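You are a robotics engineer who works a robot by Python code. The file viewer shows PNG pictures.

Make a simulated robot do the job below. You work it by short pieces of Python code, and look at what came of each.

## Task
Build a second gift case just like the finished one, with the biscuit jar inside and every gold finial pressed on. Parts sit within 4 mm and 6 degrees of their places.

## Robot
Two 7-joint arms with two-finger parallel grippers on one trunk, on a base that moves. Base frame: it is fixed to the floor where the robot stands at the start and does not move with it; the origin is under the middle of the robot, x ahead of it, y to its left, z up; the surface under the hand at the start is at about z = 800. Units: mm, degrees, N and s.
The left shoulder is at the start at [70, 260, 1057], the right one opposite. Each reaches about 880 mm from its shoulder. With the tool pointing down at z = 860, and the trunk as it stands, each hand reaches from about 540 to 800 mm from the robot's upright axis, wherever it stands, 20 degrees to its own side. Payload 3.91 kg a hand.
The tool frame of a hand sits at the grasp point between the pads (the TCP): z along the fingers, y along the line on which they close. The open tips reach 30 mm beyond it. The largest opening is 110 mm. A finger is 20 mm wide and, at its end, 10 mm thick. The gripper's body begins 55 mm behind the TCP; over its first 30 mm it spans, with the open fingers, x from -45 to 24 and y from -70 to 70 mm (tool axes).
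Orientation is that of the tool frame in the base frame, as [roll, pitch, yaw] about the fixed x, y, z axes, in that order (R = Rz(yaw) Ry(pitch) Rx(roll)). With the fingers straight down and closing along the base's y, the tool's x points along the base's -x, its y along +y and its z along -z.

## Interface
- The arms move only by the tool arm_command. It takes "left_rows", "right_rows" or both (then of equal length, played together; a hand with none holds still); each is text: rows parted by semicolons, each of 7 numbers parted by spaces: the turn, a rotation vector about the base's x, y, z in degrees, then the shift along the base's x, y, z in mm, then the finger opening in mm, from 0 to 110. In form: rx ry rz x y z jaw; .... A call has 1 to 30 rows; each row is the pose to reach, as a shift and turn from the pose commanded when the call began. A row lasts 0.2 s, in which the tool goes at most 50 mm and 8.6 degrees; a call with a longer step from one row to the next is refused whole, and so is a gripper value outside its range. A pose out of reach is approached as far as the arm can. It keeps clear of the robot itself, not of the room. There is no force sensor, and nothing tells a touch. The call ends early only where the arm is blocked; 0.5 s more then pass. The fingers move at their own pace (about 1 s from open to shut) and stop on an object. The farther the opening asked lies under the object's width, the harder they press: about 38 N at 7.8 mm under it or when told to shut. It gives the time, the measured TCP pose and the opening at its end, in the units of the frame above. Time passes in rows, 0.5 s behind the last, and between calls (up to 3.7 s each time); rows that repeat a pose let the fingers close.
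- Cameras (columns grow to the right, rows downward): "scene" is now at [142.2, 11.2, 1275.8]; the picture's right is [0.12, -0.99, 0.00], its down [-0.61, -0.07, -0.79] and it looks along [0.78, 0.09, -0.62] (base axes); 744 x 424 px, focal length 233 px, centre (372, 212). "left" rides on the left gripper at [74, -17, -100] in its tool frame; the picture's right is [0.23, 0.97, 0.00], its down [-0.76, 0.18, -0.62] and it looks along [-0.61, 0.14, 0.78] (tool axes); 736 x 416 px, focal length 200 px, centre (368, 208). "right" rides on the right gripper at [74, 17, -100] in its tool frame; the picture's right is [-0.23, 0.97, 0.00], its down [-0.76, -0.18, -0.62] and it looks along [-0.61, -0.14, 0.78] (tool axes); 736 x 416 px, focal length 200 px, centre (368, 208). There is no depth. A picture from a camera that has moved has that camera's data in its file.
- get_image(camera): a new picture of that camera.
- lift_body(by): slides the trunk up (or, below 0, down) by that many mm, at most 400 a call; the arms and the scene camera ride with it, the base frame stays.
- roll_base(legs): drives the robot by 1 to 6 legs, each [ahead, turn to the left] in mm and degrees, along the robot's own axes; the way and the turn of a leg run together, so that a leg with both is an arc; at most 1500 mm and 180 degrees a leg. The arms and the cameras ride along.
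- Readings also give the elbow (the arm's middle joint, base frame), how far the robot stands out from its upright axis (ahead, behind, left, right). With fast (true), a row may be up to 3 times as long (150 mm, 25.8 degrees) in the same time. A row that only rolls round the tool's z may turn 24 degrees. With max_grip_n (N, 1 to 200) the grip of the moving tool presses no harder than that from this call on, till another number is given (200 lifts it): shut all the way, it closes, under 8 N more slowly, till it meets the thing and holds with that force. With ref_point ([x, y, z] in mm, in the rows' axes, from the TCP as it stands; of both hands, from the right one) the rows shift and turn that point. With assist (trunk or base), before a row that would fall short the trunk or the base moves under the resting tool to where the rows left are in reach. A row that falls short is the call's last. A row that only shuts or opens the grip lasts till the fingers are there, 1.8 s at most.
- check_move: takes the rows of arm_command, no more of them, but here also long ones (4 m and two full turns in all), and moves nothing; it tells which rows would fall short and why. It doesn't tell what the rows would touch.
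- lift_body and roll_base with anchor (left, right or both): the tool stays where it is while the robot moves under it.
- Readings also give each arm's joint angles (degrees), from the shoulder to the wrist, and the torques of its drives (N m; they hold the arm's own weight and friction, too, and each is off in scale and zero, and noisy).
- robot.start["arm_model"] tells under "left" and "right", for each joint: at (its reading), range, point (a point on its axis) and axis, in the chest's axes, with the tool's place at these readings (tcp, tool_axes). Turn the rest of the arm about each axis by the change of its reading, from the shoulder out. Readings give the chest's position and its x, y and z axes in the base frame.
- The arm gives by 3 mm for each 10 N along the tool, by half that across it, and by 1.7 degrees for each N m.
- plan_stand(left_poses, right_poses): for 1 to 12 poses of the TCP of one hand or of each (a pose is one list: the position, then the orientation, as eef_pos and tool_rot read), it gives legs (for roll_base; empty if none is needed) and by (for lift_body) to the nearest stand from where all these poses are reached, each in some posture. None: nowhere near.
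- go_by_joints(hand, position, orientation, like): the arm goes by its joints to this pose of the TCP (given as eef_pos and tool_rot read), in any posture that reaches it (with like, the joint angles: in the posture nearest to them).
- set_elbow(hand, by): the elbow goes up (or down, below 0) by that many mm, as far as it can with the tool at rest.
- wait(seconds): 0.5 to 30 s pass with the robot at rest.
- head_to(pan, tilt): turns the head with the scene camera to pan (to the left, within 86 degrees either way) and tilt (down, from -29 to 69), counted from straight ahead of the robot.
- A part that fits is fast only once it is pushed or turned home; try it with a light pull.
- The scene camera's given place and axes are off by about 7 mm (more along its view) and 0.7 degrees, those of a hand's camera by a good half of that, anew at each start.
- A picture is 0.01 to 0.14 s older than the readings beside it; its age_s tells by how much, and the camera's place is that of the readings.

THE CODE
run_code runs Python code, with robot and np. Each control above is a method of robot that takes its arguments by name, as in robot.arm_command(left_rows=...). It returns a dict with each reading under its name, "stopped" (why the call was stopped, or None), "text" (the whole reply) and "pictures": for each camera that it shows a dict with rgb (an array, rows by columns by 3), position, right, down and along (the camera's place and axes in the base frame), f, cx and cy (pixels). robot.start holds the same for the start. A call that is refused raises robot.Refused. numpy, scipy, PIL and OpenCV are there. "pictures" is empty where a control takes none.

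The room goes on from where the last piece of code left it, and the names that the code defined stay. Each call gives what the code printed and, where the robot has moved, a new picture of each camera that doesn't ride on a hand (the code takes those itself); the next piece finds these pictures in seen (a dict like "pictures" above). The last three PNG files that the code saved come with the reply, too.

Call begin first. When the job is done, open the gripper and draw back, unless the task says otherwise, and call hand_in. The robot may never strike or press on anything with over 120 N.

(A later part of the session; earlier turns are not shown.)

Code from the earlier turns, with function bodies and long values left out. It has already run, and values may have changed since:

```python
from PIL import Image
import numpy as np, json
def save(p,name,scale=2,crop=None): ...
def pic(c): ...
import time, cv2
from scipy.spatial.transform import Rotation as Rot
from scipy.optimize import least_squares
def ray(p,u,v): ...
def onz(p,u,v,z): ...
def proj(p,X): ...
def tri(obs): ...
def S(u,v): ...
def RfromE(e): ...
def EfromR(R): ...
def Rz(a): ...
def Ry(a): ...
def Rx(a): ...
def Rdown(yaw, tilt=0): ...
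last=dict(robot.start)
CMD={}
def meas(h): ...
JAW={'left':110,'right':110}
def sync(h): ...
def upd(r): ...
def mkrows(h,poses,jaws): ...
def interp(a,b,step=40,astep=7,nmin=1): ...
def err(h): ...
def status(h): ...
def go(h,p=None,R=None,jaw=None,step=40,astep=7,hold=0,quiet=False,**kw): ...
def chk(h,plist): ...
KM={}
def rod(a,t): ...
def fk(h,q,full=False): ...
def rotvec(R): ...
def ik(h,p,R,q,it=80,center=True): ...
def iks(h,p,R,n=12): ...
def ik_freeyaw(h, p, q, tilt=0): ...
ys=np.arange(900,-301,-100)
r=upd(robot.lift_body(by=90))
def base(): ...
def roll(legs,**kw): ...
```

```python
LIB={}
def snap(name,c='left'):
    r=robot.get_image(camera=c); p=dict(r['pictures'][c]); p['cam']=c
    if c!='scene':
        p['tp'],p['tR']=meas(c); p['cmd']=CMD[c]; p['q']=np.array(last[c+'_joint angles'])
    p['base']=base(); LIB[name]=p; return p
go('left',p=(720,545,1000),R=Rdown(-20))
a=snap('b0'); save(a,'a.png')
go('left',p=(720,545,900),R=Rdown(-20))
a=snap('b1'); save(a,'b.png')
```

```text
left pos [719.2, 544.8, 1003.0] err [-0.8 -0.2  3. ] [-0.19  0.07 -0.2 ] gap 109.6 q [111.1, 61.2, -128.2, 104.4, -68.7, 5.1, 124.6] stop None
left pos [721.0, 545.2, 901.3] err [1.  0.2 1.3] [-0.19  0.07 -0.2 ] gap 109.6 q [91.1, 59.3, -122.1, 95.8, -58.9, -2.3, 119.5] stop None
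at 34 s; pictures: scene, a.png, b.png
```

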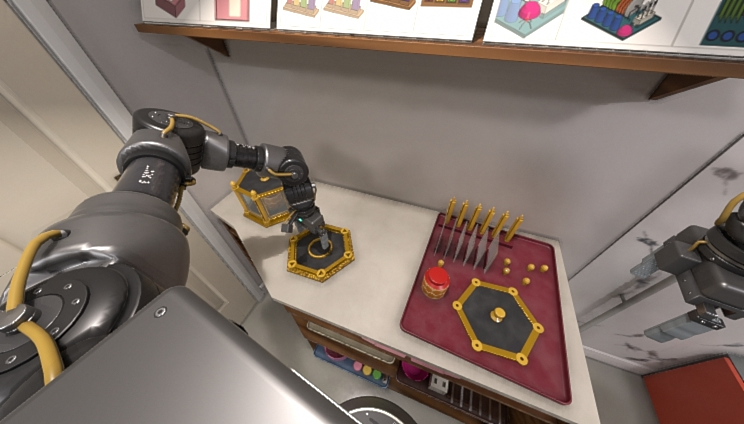

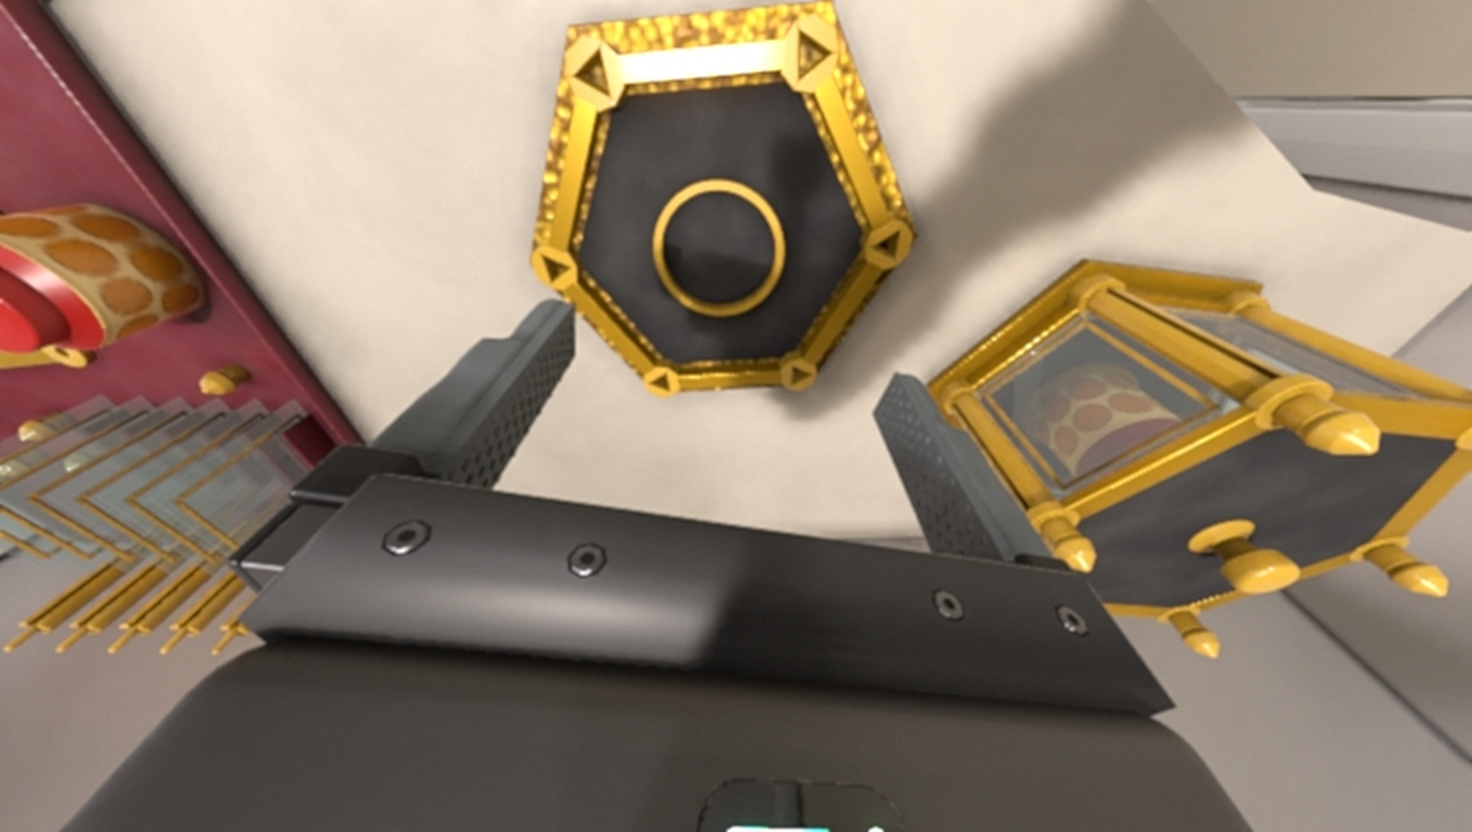

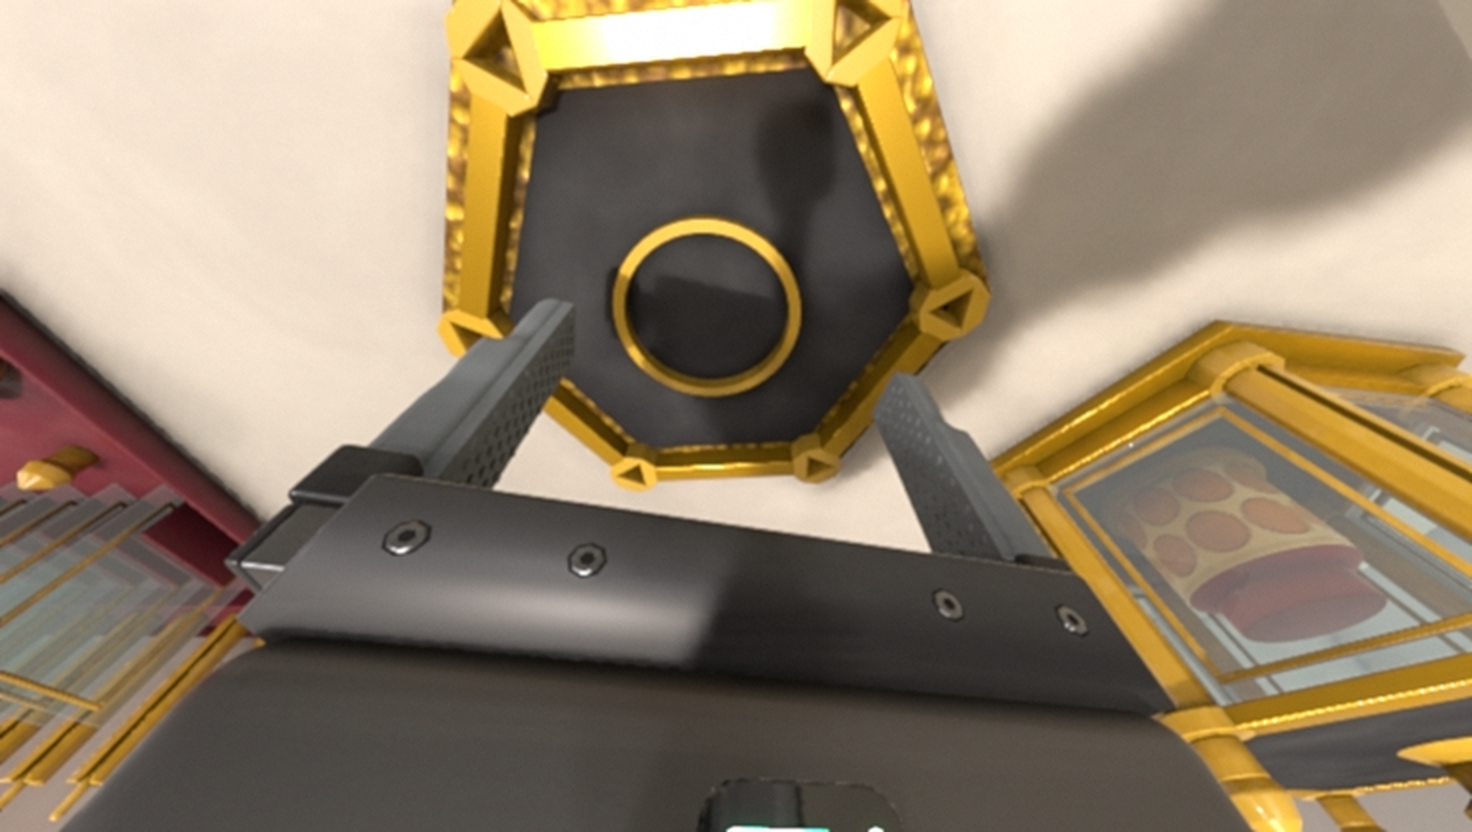

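```python
def ortho(p,c,z,half=140,res=4,ang=0):
    # picture up = +x (turned by ang), picture left = +y
    n=int(2*half*res); g=(np.arange(n)+.5)/res-half
    A,B=np.meshgrid(-g,-g)  # A: y along columns, B: x along rows
    ca,sa_=np.cos(np.radians(ang)),np.sin(np.radians(ang))
    X=np.stack([c[0]+B*ca-A*sa_,c[1]+B*sa_+A*ca,np.full_like(A,z)],-1)
    uv=(proj(p,X)-0.5).astype(np.float32)
    return cv2.remap(p['rgb'],uv[...,0],uv[...,1],cv2.INTER_CUBIC)
C0=np.array([728,535,0.])
for i,(yaw,z,off) in enumerate([(-20,950,-25),(-80,950,-25),(-140,950,-25),(-200,950,-25),(-260,950,-25)]):
    p=C0+[0,0,z]+Rz(yaw)@[off,0,0]
    go('left',p=p,R=Rdown(yaw),astep=8)
    snap('bc%d'%i)
ims=[ortho(LIB[k],C0,822,150,2) for k in['b0','bc0','bc1','bc2','bc3','bc4']]
Image.fromarray(np.vstack([np.hstack(ims[:3]),np.hstack(ims[3:])])).save('a.png')
```

```text
left pos [703.7, 540.8, 950.6] err [-0.81 -2.75  0.6 ] [-0.19  0.07 -0.2 ] gap 109.6 q [97.3, 63.1, -119.7, 104.4, -66.6, -2.3, 123.8] stop None
left pos [722.2, 559.4, 951.2] err [-1.46 -0.22  1.2 ] [-0.23  0.16 -0.2 ] gap 109.6 q [100.3, 62.5, -123.4, 99.2, -65.4, 1.1, 59.3] stop None
left pos [745.9, 550.8, 951.0] err [-1.25 -0.27  1.  ] [-0.14  0.01  0.  ] gap 109.6 q [101.3, 58.6, -125.1, 94.5, -64.2, 4.1, -1.0] stop None
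left pos [750.6, 526.2, 949.9] err [-0.89 -0.25 -0.1 ] [0.16 0.15 0.1 ] gap 109.6 q [100.5, 55.8, -123.4, 94.8, -65.1, 3.9, -57.8] stop None
left pos [731.2, 509.0, 950.4] err [-1.14 -1.38  0.4 ] [ 0.31 -0.05 -0.1 ] gap 109.6 q [99.9, 55.6, -123.5, 100.1, -64.5, 1.1, -113.1] stop None
at 44 s; pictures: scene, a.png
```

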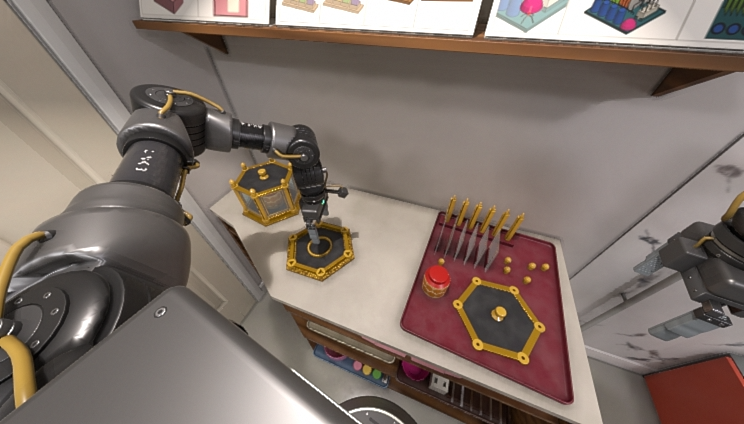

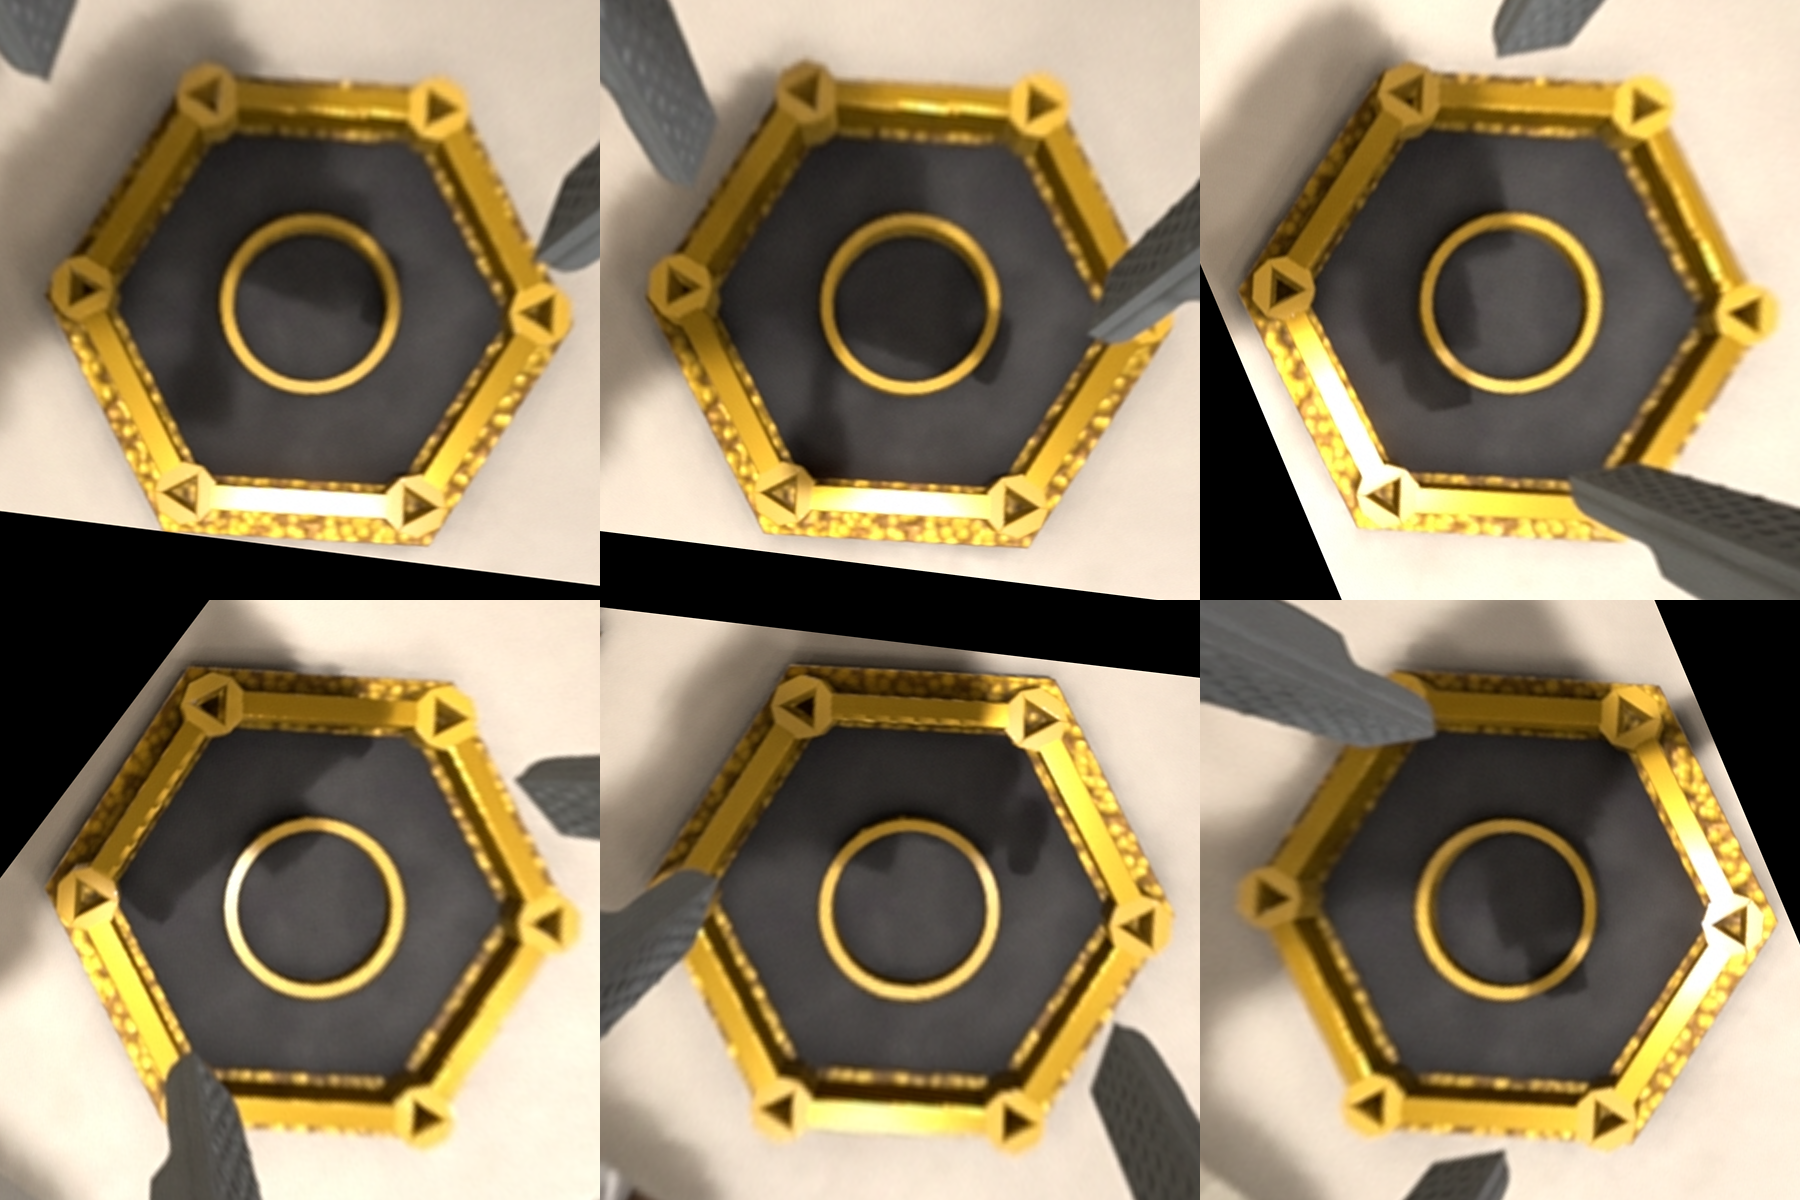

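```python
def reach(h,plist):
    r=robot.check_move(**{h+'_rows':mkrows(h,[(np.array(p,float),R) for p,R in plist],[JAW[h]]*len(plist))}); return 'every row is in reach' in r['text'], r['text']
def gosafe(h,p,R,**kw):
    ok,t=reach(h,[(p,R)])
    if not ok: print('NOT REACHED',t); return False
    return go(h,p,R,**kw)
Cb=np.array([728,531,822.])
views=[(-260,1010,Ry(0)),(-200,1010,Ry(-25)),(-140,990,Ry(-25)@Rx(10)),(-110,980,Rx(-22)),(-50,980,Ry(-28)),(-20,980,Ry(-25)@Rx(-15)),(-20,930,Ry(-10))]
for i,(yaw,z,T) in enumerate(views):
    R=T@Rdown(yaw)
    d=z-822
    p=Cb-R[:,2]*d+R[:,0]*10
    if gosafe('left',p,R,astep=8): snap('bt%d'%i)
ims=[ortho(LIB[k],C0,822,150,1.5) for k in LIB if k.startswith('bt')]
while len(ims)<8: ims.append(ims[0]*0)
Image.fromarray(np.vstack([np.hstack(ims[:4]),np.hstack(ims[4:])])).save('a.png')
```

```text
left pos [727.1, 519.3, 1010.8] err [-2.64 -1.85  0.8 ] [ 0.33 -0.14 -0.  ] gap 109.6 q [107.8, 58.8, -121.3, 104.2, -72.5, 4.8, -112.4] stop None
left pos [655.5, 525.8, 995.9] err [-1.56 -1.78 -0.46] [-0.26 -0.   -0.02] gap 109.6 q [104.0, 74.9, -120.4, 135.8, -66.7, -33.0, -40.4] stop None
left pos [664.6, 505.2, 977.2] err [ 0.05 -2.96  1.  ] [-0.29 -0.08  0.11] gap 109.6 q [104.0, 56.5, -128.6, 135.0, -75.8, -37.9, 44.1] stop None
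left pos [731.3, 597.1, 964.3] err [-0.12 -1.8  -0.67] [-0.19  0.04 -0.16] gap 109.6 q [100.3, 73.2, -120.1, 87.7, -58.5, 23.0, 11.1] stop None
left pos [648.6, 536.9, 958.6] err [ 0.45 -1.76  0.11] [-0.06  0.03 -0.15] gap 109.6 q [94.7, 78.6, -120.5, 134.1, -55.2, -42.0, 98.6] stop None
left pos [654.8, 574.5, 956.5] err [-0.56 -0.7   0.96] [-0.11  0.06 -0.09] gap 109.6 q [93.4, 93.1, -117.0, 123.5, -40.3, -15.9, 101.3] stop None
left pos [701.6, 532.1, 923.8] err [ 1.61 -2.32 -2.93] [ 0.01 -0.12  0.19] gap 109.6 q [94.9, 65.6, -120.9, 111.8, -59.0, -16.2, 127.0] stop None
at 56 s; pictures: scene, a.png
```

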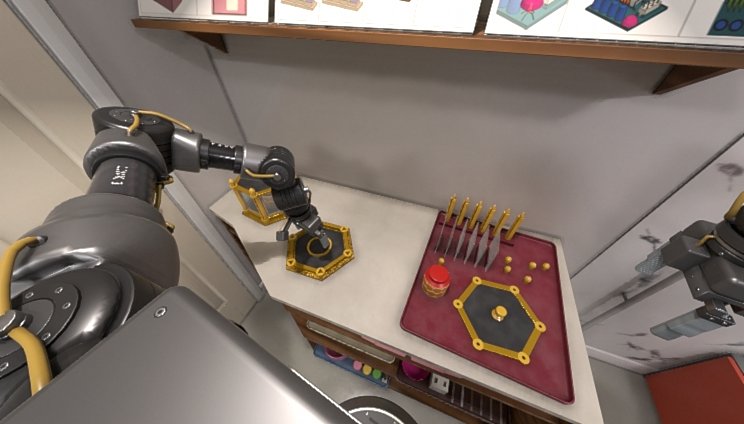

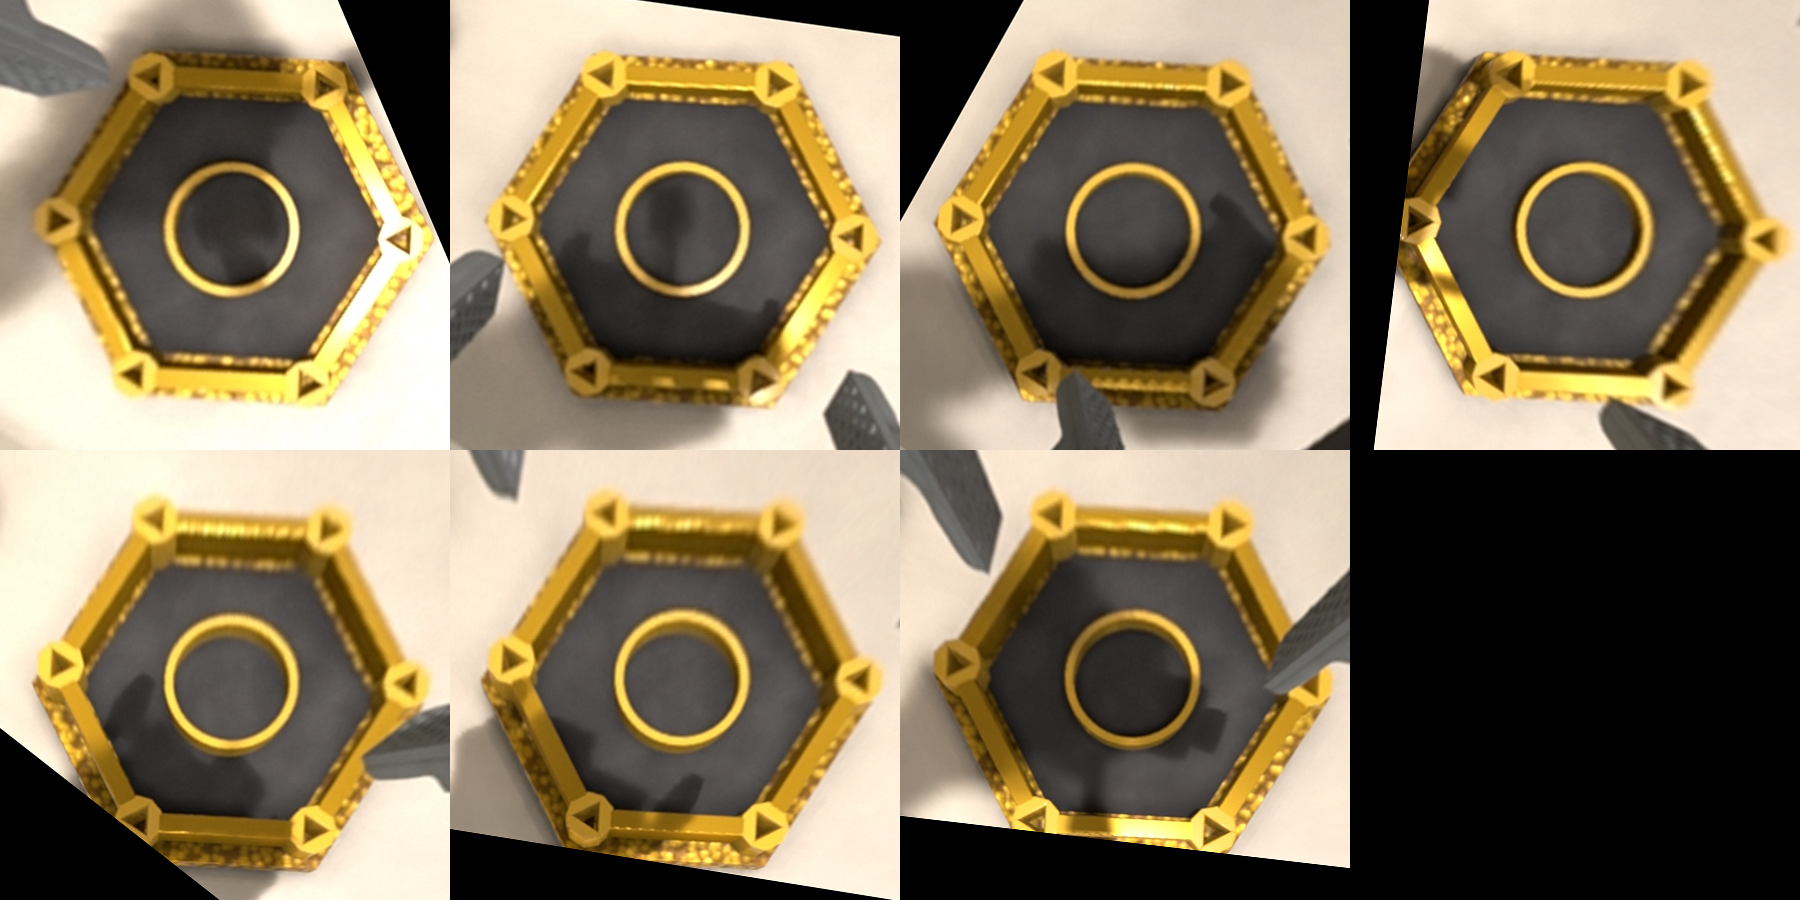

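```python
from scipy.ndimage import map_coordinates, gaussian_filter
def sample(img,uv): 
    sh=uv.shape[:-1]; uv=uv.reshape(-1,2)-0.5
    return map_coordinates(img,[uv[:,1],uv[:,0]],order=1,mode='nearest').reshape(sh)
def gray(p):
    if 'g' not in p: p['g']=p['rgb'].astype(float)@[.4,.45,.15]
    return p['g']
def sock(B,k):
    a=np.radians(B[3]+60*k); return np.array([B[0]+B[4]*np.cos(a),B[1]+B[4]*np.sin(a),B[2]])
def tri_score(p,c,ang,r,dx,dy,w=1.0):
    # ang: direction of the outward flat's normal
    g=np.log(gray(p)+20); sc=0
    for j in range(3):
        a=np.radians(ang+120*j); n=np.array([np.cos(a),np.sin(a),0]); t=np.array([-n[1],n[0],0])
        P=c+n*r+np.linspace(-1.2*r,1.2*r,11)[:,None]*t
        P=P[None,None]+np.stack([dx,dy,0*dx],-1)[:,:,None]
        d=sample(g,proj(p,P+n*w))-sample(g,proj(p,P-n*w))
        sc=sc+np.sqrt(np.clip(d.mean(-1),0,None))
    return sc
def find_tri(p,c,ang,r=5.8,rng_=6):
    c=c.copy()
    for R_,st in((rng_,.5),(.6,.1)):
        dx,dy=np.meshgrid(np.arange(-R_,R_+.01,st),np.arange(-R_,R_+.01,st))
        sc=tri_score(p,c,ang,r,dx,dy); i=np.unravel_index(sc.argmax(),sc.shape); c=c+[dx[i],dy[i],0]
    return c,sc.max()
B=np.array([726.5,529.5,822,-33.3,115.])
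for r_ in (5,5.5,6,6.5,7):
    print(r_,[round(find_tri(LIB[n],sock(B,k),B[3]+60*k,r_)[1],2) for n,k in[('bc0',3),('bc0',4),('bc1',2),('bc2',1),('bc3',0),('bc4',5)]])
for n,p in LIB.items():
    Rc=np.stack([p['right'],p['down'],p['along']],1)
    print(n,p['tR'].T@(p['position']-p['tp']),(p['tR'].T@Rc).ravel()[[0,1,3,6,7]]*100)
```

```text
5 [np.float64(2.17), np.float64(2.11), np.float64(2.34), np.float64(2.38), np.float64(2.24), np.float64(2.27)]
5.5 [np.float64(2.1), np.float64(2.46), np.float64(2.32), np.float64(2.11), np.float64(2.58), np.float64(2.66)]
6 [np.float64(2.28), np.float64(2.47), np.float64(2.28), np.float64(2.12), np.float64(2.57), np.float64(2.66)]
6.5 [np.float64(2.1), np.float64(2.16), np.float64(2.02), np.float64(1.87), np.float64(2.23), np.float64(2.29)]
7 [np.float64(1.66), np.float64(1.74), np.float64(1.58), np.float64(1.52), np.float64(1.75), np.float64(1.86)]
b0 [  73.11  -18.84 -101.43] [ 22.69 -76.15  97.38   0.02 -62.33]
b1 [  74.69  -18.03 -101.04] [ 22.81 -76.27  97.36   0.06 -62.14]
bc0 [  75.44  -18.31 -101.04] [ 22.75 -76.13  97.37  -0.17 -62.38]
bc1 [  73.58  -17.12 -102.2 ] [ 22.63 -76.26  97.4   -0.01 -62.22]
bc2 [  70.72  -16.18 -100.55] [ 22.63 -76.16  97.41   0.29 -62.3 ]
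bc3 [  71.99  -17.43 -102.02] [ 22.81 -76.18  97.37  -0.12 -62.31]
bc4 [  73.06  -15.86 -100.86] [ 22.49 -76.1   97.44  -0.14 -62.46]
bt0 [  73.65  -16.22 -102.03] [ 22.59 -76.27  97.41  -0.12 -62.23]
bt1 [  74.31  -17.52 -101.75] [ 22.73 -76.06  97.38   0.13 -62.42]
bt2 [  73.27  -18.78 -101.55] [ 22.64 -76.17  97.4   -0.06 -62.35]
bt3 [  71.57  -18.43 -102.25] [ 22.94 -76.11  97.33  -0.28 -62.39]
bt4 [  75.02  -18.37 -100.63] [ 22.74 -76.11  97.38  -0.1  -62.4 ]
bt5 [ 73.47 -17.89 -99.69] [ 22.72 -76.1   97.39   0.06 -62.39]
bt6 [  74.17  -19.1  -102.08] [ 22.66 -76.04  97.4   -0.17 -62.52]
at 56 s; pictures: none, as the robot has not moved
```

```python
OBS=[]
for n,p in LIB.items():
    for k in range(6):
        c0=sock(B,k); uv=proj(p,c0)
        if not(15<uv[0]<721 and 15<uv[1]<260): continue
        c,sc=find_tri(p,c0,B[3]+60*k)
        if sc>1.45: OBS.append((n,k,proj(p,c),sc,c-c0))
print(len(OBS))
names=sorted({o[0] for o in OBS})
def campose(p): return p['position'],np.stack([p['right'],p['down'],p['along']],1)
def mkcam(p,pos,Rc):
    q=dict(p); q['position']=pos; q['right'],q['down'],q['along']=Rc.T; return q
def rv(v): return Rot.from_rotvec(np.asarray(v,float),degrees=True).as_matrix()
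def corr(p,he,d=np.zeros(6)):
    pos,Rc=campose(p); U,_,Vt=np.linalg.svd(Rc); Rc=U@Vt
    return mkcam(p,pos+Rc@he[:3]+d[:3],rv(d[3:])@Rc@rv(he[3:]))
def res(x,obs,sp=0.7,sr=0.12,su=0.2):
    Bx=x[:5];he=x[5:11];D=x[12:].reshape(-1,6); out=[]
    cams={n:corr(LIB[n],he,D[i]) for i,n in enumerate(names)}
    for c in cams.values(): c['f']=c['f']*(1+x[11]/100)
    for n,k,uv,sc,_ in obs: out+=list((proj(cams[n],sock(Bx,k))-uv)/su)
    return np.r_[out,(D[:,:3]/sp).ravel(),(D[:,3:]/sr).ravel(),he[:3]/4,he[3:]/0.5,x[11]/0.01]
x0=np.r_[B,np.zeros(7),np.zeros(6*len(names))]
sol=least_squares(res,x0,args=(OBS,),loss='soft_l1')
rr=res(sol.x,OBS)[:2*len(OBS)].reshape(-1,2)*0.2
good=[o for o,e in zip(OBS,rr) if np.linalg.norm(e)<0.7]
print('dropped',[(o[0],o[1],e) for o,e in zip(OBS,rr) if np.linalg.norm(e)>=0.7])
sol=least_squares(res,sol.x,args=(good,))
rr=res(sol.x,good)[:2*len(good)]*0.2
sd=np.sqrt(np.diag(np.linalg.inv(sol.jac.T@sol.jac)))
print('rms px',rr.std(),'B',sol.x[:5],sd[:5],'he',sol.x[5:12],sd[5:12])
D=sol.x[12:].reshape(-1,6)
for i,n in enumerate(names):
    c=corr(LIB[n],sol.x[5:11],D[i]); p=LIB[n]
    print(n,D[i],'in meas',p['tR'].T@(c['position']-p['tp']),'in cmd',p['cmd'][1].T@(c['position']-p['cmd'][0]))
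```

```text
70
dropped []
rms px 0.11844066300575867 B [724.58 530.09 827.64 -33.12 110.27] [0.26 0.23 0.92 0.2  0.65] he [-0.46 -3.32  6.11 -0.07  0.06 -0.07 -0.  ] [0.47 0.78 1.55 0.06 0.14 0.15 0.01]
b0 [-0.58  0.27  0.25  0.01  0.1   0.02] in meas [ 72.46 -18.96 -94.84] in cmd [ 73.21 -18.84 -97.9 ]
b1 [-0.13 -0.05 -0.    0.04 -0.06 -0.05] in meas [ 73.52 -18.31 -94.19] in cmd [ 72.72 -17.19 -95.55]
bc0 [ 0.26  0.39  0.44  0.    0.07 -0.03] in meas [ 74.04 -18.02 -94.63] in cmd [ 73.92 -20.29 -95.3 ]
bc1 [-0.85 -1.02 -0.57 -0.03  0.07  0.01] in meas [ 71.44 -18.31 -94.78] in cmd [ 71.87 -19.2  -95.79]
bc2 [-0.11  1.23  0.56  0.04 -0.02  0.03] in meas [ 70.14 -17.39 -94.27] in cmd [ 69.17 -18.15 -95.11]
bc3 [ 0.26 -0.62 -0.23 -0.01  0.12 -0.14] in meas [ 71.16 -17.11 -94.94] in cmd [ 70.71 -16.53 -94.62]
bc4 [ 0.56 -0.19 -0.06 -0.06 -0.11  0.15] in meas [ 72.06 -16.54 -93.95] in cmd [ 73.74 -14.89 -94.  ]
bt0 [-0.51  0.02 -0.19 -0.02  0.06 -0.01] in meas [ 72.27 -15.89 -95.  ] in cmd [ 74.13 -12.64 -95.47]
bt1 [-0.65 -0.1   0.7   0.01  0.09  0.  ] in meas [ 72.77 -17.5  -95.82] in cmd [ 71.69 -15.77 -96.11]
bt2 [ 0.51  0.04 -0.83  0.01 -0.01 -0.03] in meas [ 71.98 -18.79 -93.74] in cmd [ 70.66 -16.98 -94.93]
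bt3 [ 0.11  0.2  -0.54 -0.03 -0.01 -0.  ] in meas [ 70.68 -18.61 -94.98] in cmd [ 69.7  -18.04 -93.43]
bt4 [ 0.96 -0.52  0.57 -0.05 -0.11  0.01] in meas [ 72.62 -18.02 -93.83] in cmd [ 71.15 -18.51 -93.65]
bt5 [-0.43  0.33  0.39 -0.04  0.04 -0.07] in meas [ 72.45 -17.98 -93.44] in cmd [ 72.2  -18.65 -94.39]
bt6 [ 0.62  0.02 -0.49  0.04  0.05  0.06] in meas [ 72.38 -19.06 -94.64] in cmd [ 70.67 -21.24 -91.33]
at 56 s; pictures: none, as the robot has not moved
```

```python
HE={'left':sol.x[5:11].copy()}; B=sol.x[:5].copy()
def toolcam_from(he,h='left'):
    P=[];Rs=[]
    for n,p in LIB.items():
        if p['cam']!=h: continue
        c=corr(p,he); pos,Rc=campose(c); P.append(p['tR'].T@(pos-p['tp'])); Rs.append(p['tR'].T@Rc)
    return np.mean(P,0),Rot.from_matrix(np.array(Rs)).mean().as_matrix()
TC={'left':toolcam_from(HE['left'])}
def tcam(p): return mkcam(p,*TC[p['cam']])
def draw(p,segs,name=None,scale=4,crop=None,pts=(),col=(0,255,0)):
    x0,y0,x1,y1=crop or (0,0,p['rgb'].shape[1],p['rgb'].shape[0]); x0,y0,x1,y1=map(int,(x0,y0,x1,y1))
    im=np.array(Image.fromarray(p['rgb']).crop((x0,y0,x1,y1)).resize((int((x1-x0)*scale),int((y1-y0)*scale)),Image.BICUBIC))
    for sg in segs:
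        uv=((proj(p,np.array(sg,float))-[x0,y0])*scale-0.5)
        cv2.polylines(im,[np.round(uv*16).astype(np.int32)],False,col,1,cv2.LINE_AA,4)
    for P in pts:
        uv=((proj(p,np.array(P,float))-[x0,y0])*scale-0.5); cv2.circle(im,tuple(np.round(uv*16).astype(int).tolist()),32,(255,0,255),-1,cv2.LINE_AA,4)
    if name: Image.fromarray(im).save(name)
    return im
def fingers(g): return [[(10,s*g/2,-30),(10,s*g/2,30),(-10,s*g/2,30),(-10,s*g/2,-30)] for s in(1,-1)]+[[(10,s*g/2,30),(10,s*(g/2+10),30),(10,s*(g/2+10),0)] for s in(1,-1)]
p=LIB['bt4']
a=draw(tcam(p),fingers(109.6),scale=6,crop=(220,130,520,280))
b=draw(mkcam(p,*toolcam_from(np.zeros(6))),fingers(109.6),scale=6,crop=(220,130,520,280))
Image.fromarray(a).save('a.png');Image.fromarray(b).save('b.png');print(TC)
```

```text
{'left': (array([ 72.14, -17.89, -94.52]), array([[ 0.23, -0.76, -0.61],
       [ 0.97,  0.18,  0.14],
       [-0.  , -0.62,  0.78]]))}
at 56 s; pictures: a.png, b.png
```

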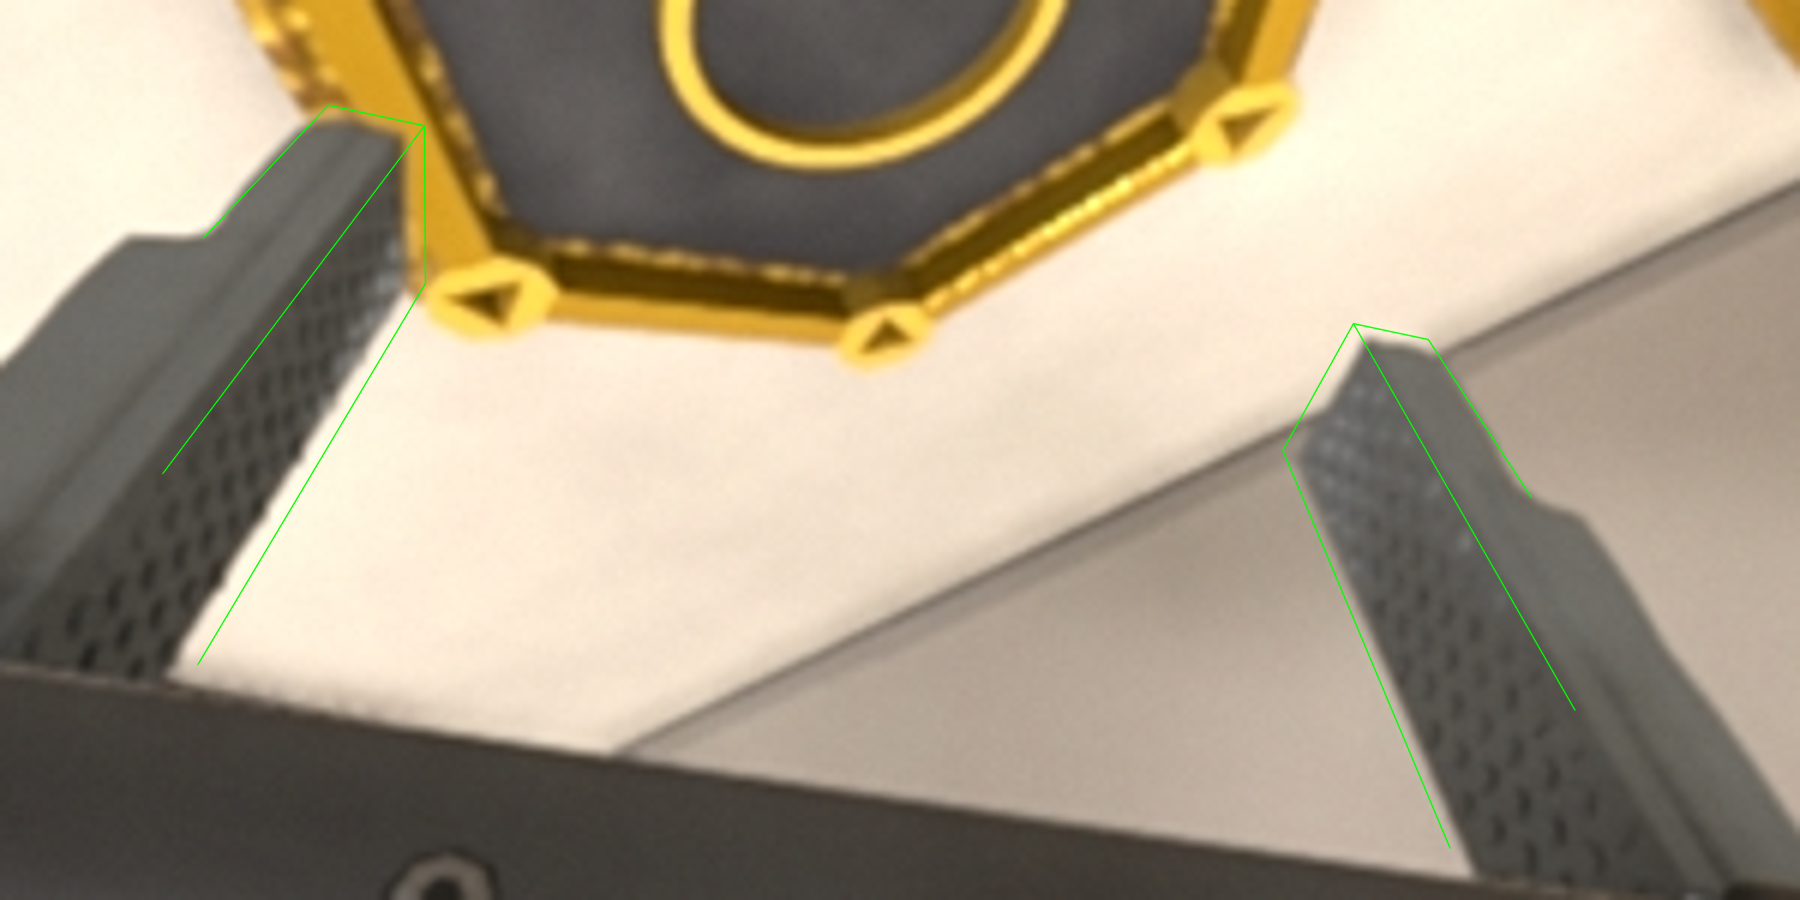

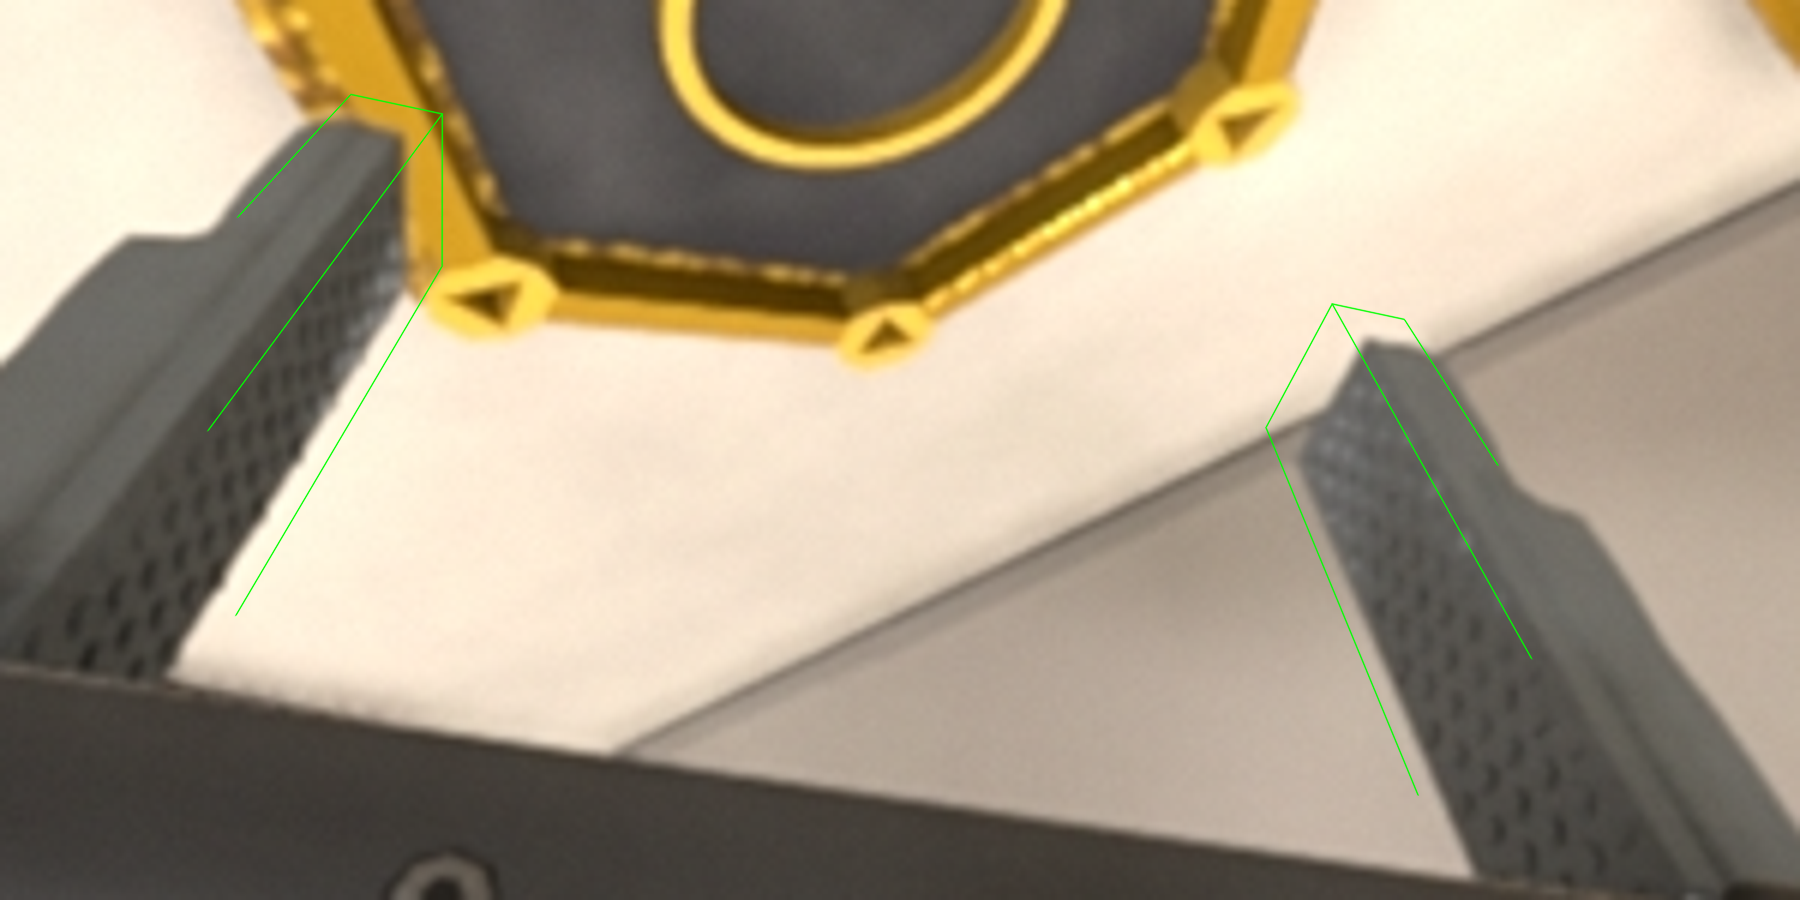

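```python
go('left',p=(720,545,1000),R=Rdown(-20))
go('left',p=(760,300,1000),R=Rdown(0))
go('left',p=(760,300,900),R=Rdown(0))
FP={}
for g in (110,80,50,20,0):
    go('left',jaw=g,hold=2,quiet=True); FP[g]=(pic('left'),last['left_finger_gap']); FP[g][0]['cam']='left'
ims=[draw(tcam(FP[g][0]),fingers(FP[g][1]),scale=4,crop=(250,135,475,245)) for g in FP]
print([FP[g][1] for g in FP])
ims.append(ims[0]*0)
Image.fromarray(np.vstack([np.hstack(ims[i:i+2]) for i in(0,2,4)])).save('a.png')
```

```text
left pos [718.0, 544.0, 1000.3] err [-2.  -1.   0.3] [-0.03 -0.09  0.3 ] gap 109.6 q [104.5, 63.5, -117.0, 104.0, -74.9, 2.8, 123.6] stop None
left pos [758.0, 301.2, 1002.9] err [-2.   1.2  2.9] [-0.1  0.2  0.1] gap 109.6 q [98.7, 29.6, -110.2, 92.2, -73.9, 7.1, 166.4] stop None
left pos [761.5, 298.0, 899.5] err [ 1.5 -2.  -0.5] [ 0.2 -0.  -0. ] gap 109.6 q [86.5, 26.7, -112.7, 83.2, -65.8, -0.4, 161.0] stop None
[109.6, 79.9, 49.7, 20.1, 0.1]
at 65 s; pictures: scene, a.png
```

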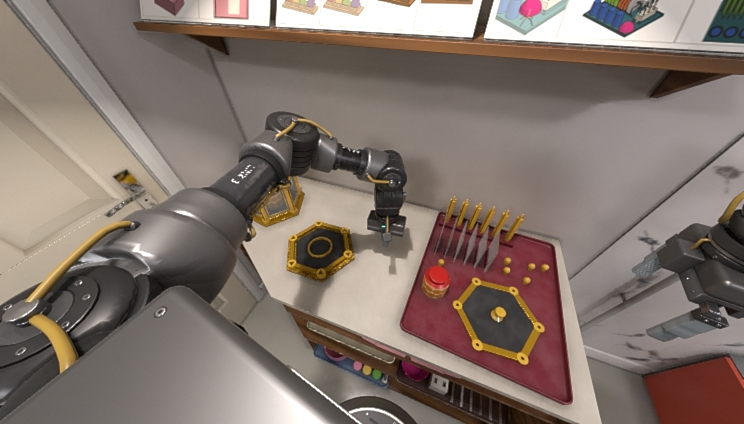

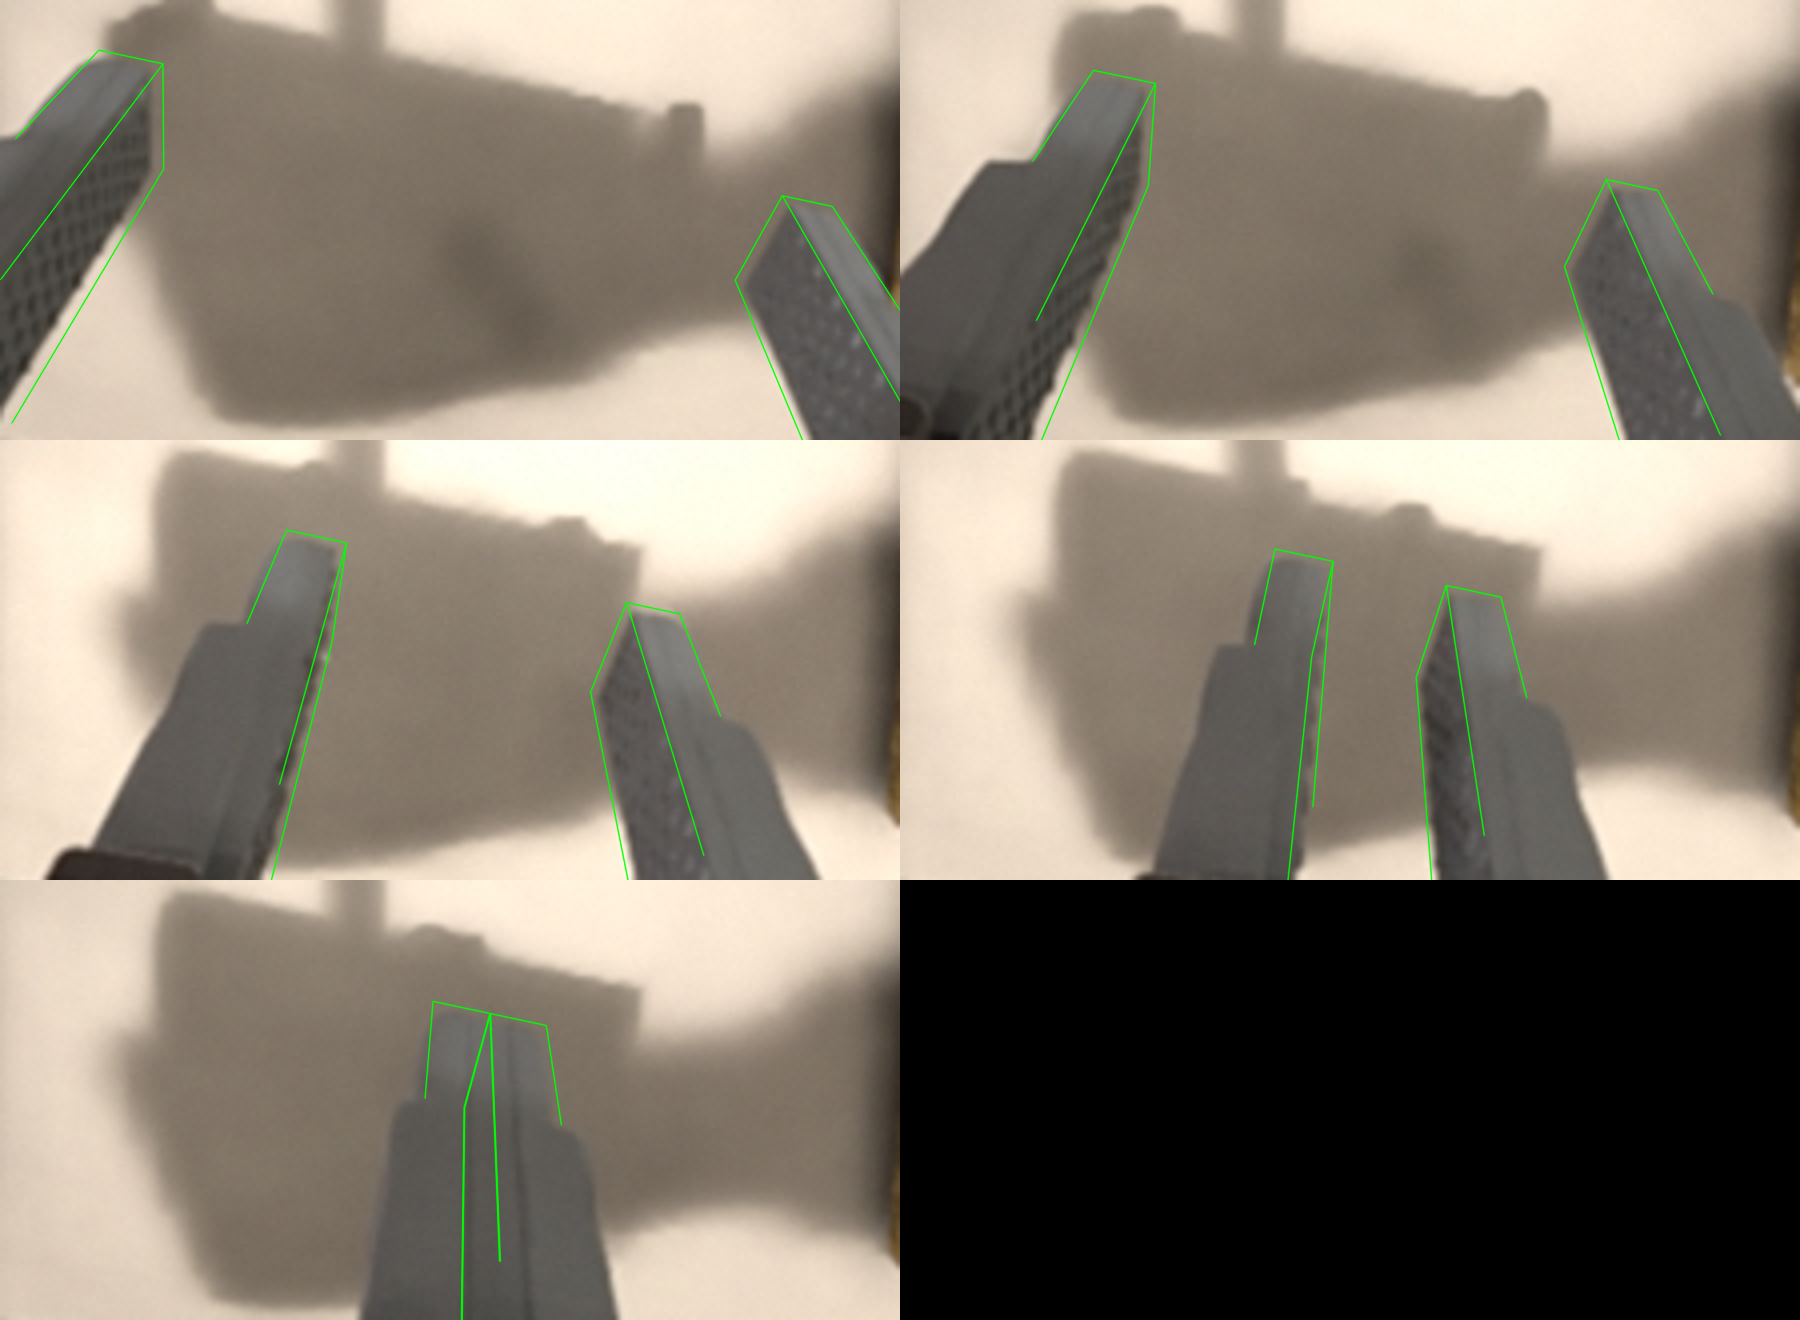

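```python
def edge_pts(p,A,Bp,n=8,w=4,img=None,sign=0,avg=1.5):
    # subpixel edge points near the projected segment A-B ; sign +1: brighter to the left-normal side
    img=gray(p) if img is None else img
    a,b=proj(p,np.array(A,float)),proj(p,np.array(Bp,float)); t=(b-a)/np.linalg.norm(b-a); nn=np.array([-t[1],t[0]])
    out=[]; s=np.arange(-w,w+.01,.1)
    for f in (np.arange(n)+.5)/n:
        c=proj(p,np.array(A,float)*(1-f)+np.array(Bp,float)*f)
        pr=sample(img,c+s[:,None,None]*nn+np.linspace(-avg,avg,5)[None,:,None]*t).mean(1)
        d=np.gradient(gaussian_filter(pr,4,mode='nearest'))*10
        d=np.abs(d) if sign==0 else d*sign
        i=d[3:-3].argmax()+3; out.append((c+s[i]*nn,d[i]))
    return out
def linedist(p,A,Bp,uv):
    a,b=proj(p,np.array(A,float)),proj(p,np.array(Bp,float)); t=(b-a)/np.linalg.norm(b-a); return (uv-a)@np.array([-t[1],t[0]])
EO=[]
for g,(p,gap) in FP.items():
    c=mkcam(p,TC['left'][0]+[0,0,2.5],TC['left'][1])
    for s_ in(1,-1):
        y=s_*gap/2
        segs=[]
        if g>=50 or (g==20 and s_==1): 
            if not(g==50 and s_==-1): segs+=[('far',(-10,y,24),(-10,y,-15)),('tip',(-7,y,30),(7,y,30))]
        segs+=[('end',(10,y+s_*2,30),(10,y+s_*7,30))]
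        for nm,A_,B_ in segs:
            for uv,st in edge_pts(c,A_,B_,n=6 if nm=='far' else 3,w=3.5): 
                if st>4: EO.append((g,s_,nm,np.array(A_),np.array(B_),uv))
def rf(x,free):
    c=mkcam(FP[0][0],x[:3],TC['left'][1]); out=[]
    for g,s_,nm,A_,B_,uv in EO:
        d=np.array([0,s_*x[3]*free,0]); out.append(linedist(c,A_+d,B_+d,uv))
    return np.array(out)
for free in(0,1):
    so=least_squares(rf,np.r_[TC['left'][0],0],args=(free,),loss='soft_l1',f_scale=.3); e=rf(so.x,free); print(so.x,e.std())
    for nm in('far','tip','end'):
        print(nm,[(g,s_,round(np.mean([ee for ee,o in zip(e,EO) if o[:3]==(g,s_,nm)]),2)) for g,s_ in sorted({o[:2] for o in EO if o[2]==nm})])
```

```text
[ 69.9  -17.42 -88.15   0.  ] 0.5812216123187449
far [(20, 1, np.float64(-0.69)), (50, 1, np.float64(-0.57)), (80, -1, np.float64(0.41)), (80, 1, np.float64(-0.02)), (110, -1, np.float64(0.23)), (110, 1, np.float64(0.09))]
tip [(20, 1, np.float64(0.18)), (50, 1, np.float64(-0.06)), (80, -1, np.float64(0.05)), (80, 1, np.float64(-0.79)), (110, -1, np.float64(0.76)), (110, 1, np.float64(-1.32))]
end [(0, -1, np.float64(0.12)), (0, 1, np.float64(0.07)), (20, -1, np.float64(-0.28)), (20, 1, np.float64(0.07)), (50, -1, np.float64(-0.15)), (50, 1, np.float64(0.26)), (80, -1, np.float64(-0.13)), (80, 1, np.float64(0.29)), (110, -1, np.float64(-0.1)), (110, 1, np.float64(2.95))]
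[ 71.51 -17.61 -91.32   0.92] 0.42510817423540953
far [(20, 1, np.float64(0.13)), (50, 1, np.float64(-0.22)), (80, -1, np.float64(-0.05)), (80, 1, np.float64(-0.08)), (110, -1, np.float64(0.27)), (110, 1, np.float64(-0.31))]
tip [(20, 1, np.float64(-0.32)), (50, 1, np.float64(-0.02)), (80, -1, np.float64(0.23)), (80, 1, np.float64(-0.25)), (110, -1, np.float64(0.33)), (110, 1, np.float64(-0.33))]
end [(0, -1, np.float64(0.12)), (0, 1, np.float64(0.07)), (20, -1, np.float64(-0.28)), (20, 1, np.float64(0.07)), (50, -1, np.float64(-0.15)), (50, 1, np.float64(0.26)), (80, -1, np.float64(-0.12)), (80, 1, np.float64(0.29)), (110, -1, np.float64(-0.1)), (110, 1, np.float64(2.95))]
at 65 s; pictures: none, as the robot has not moved
```

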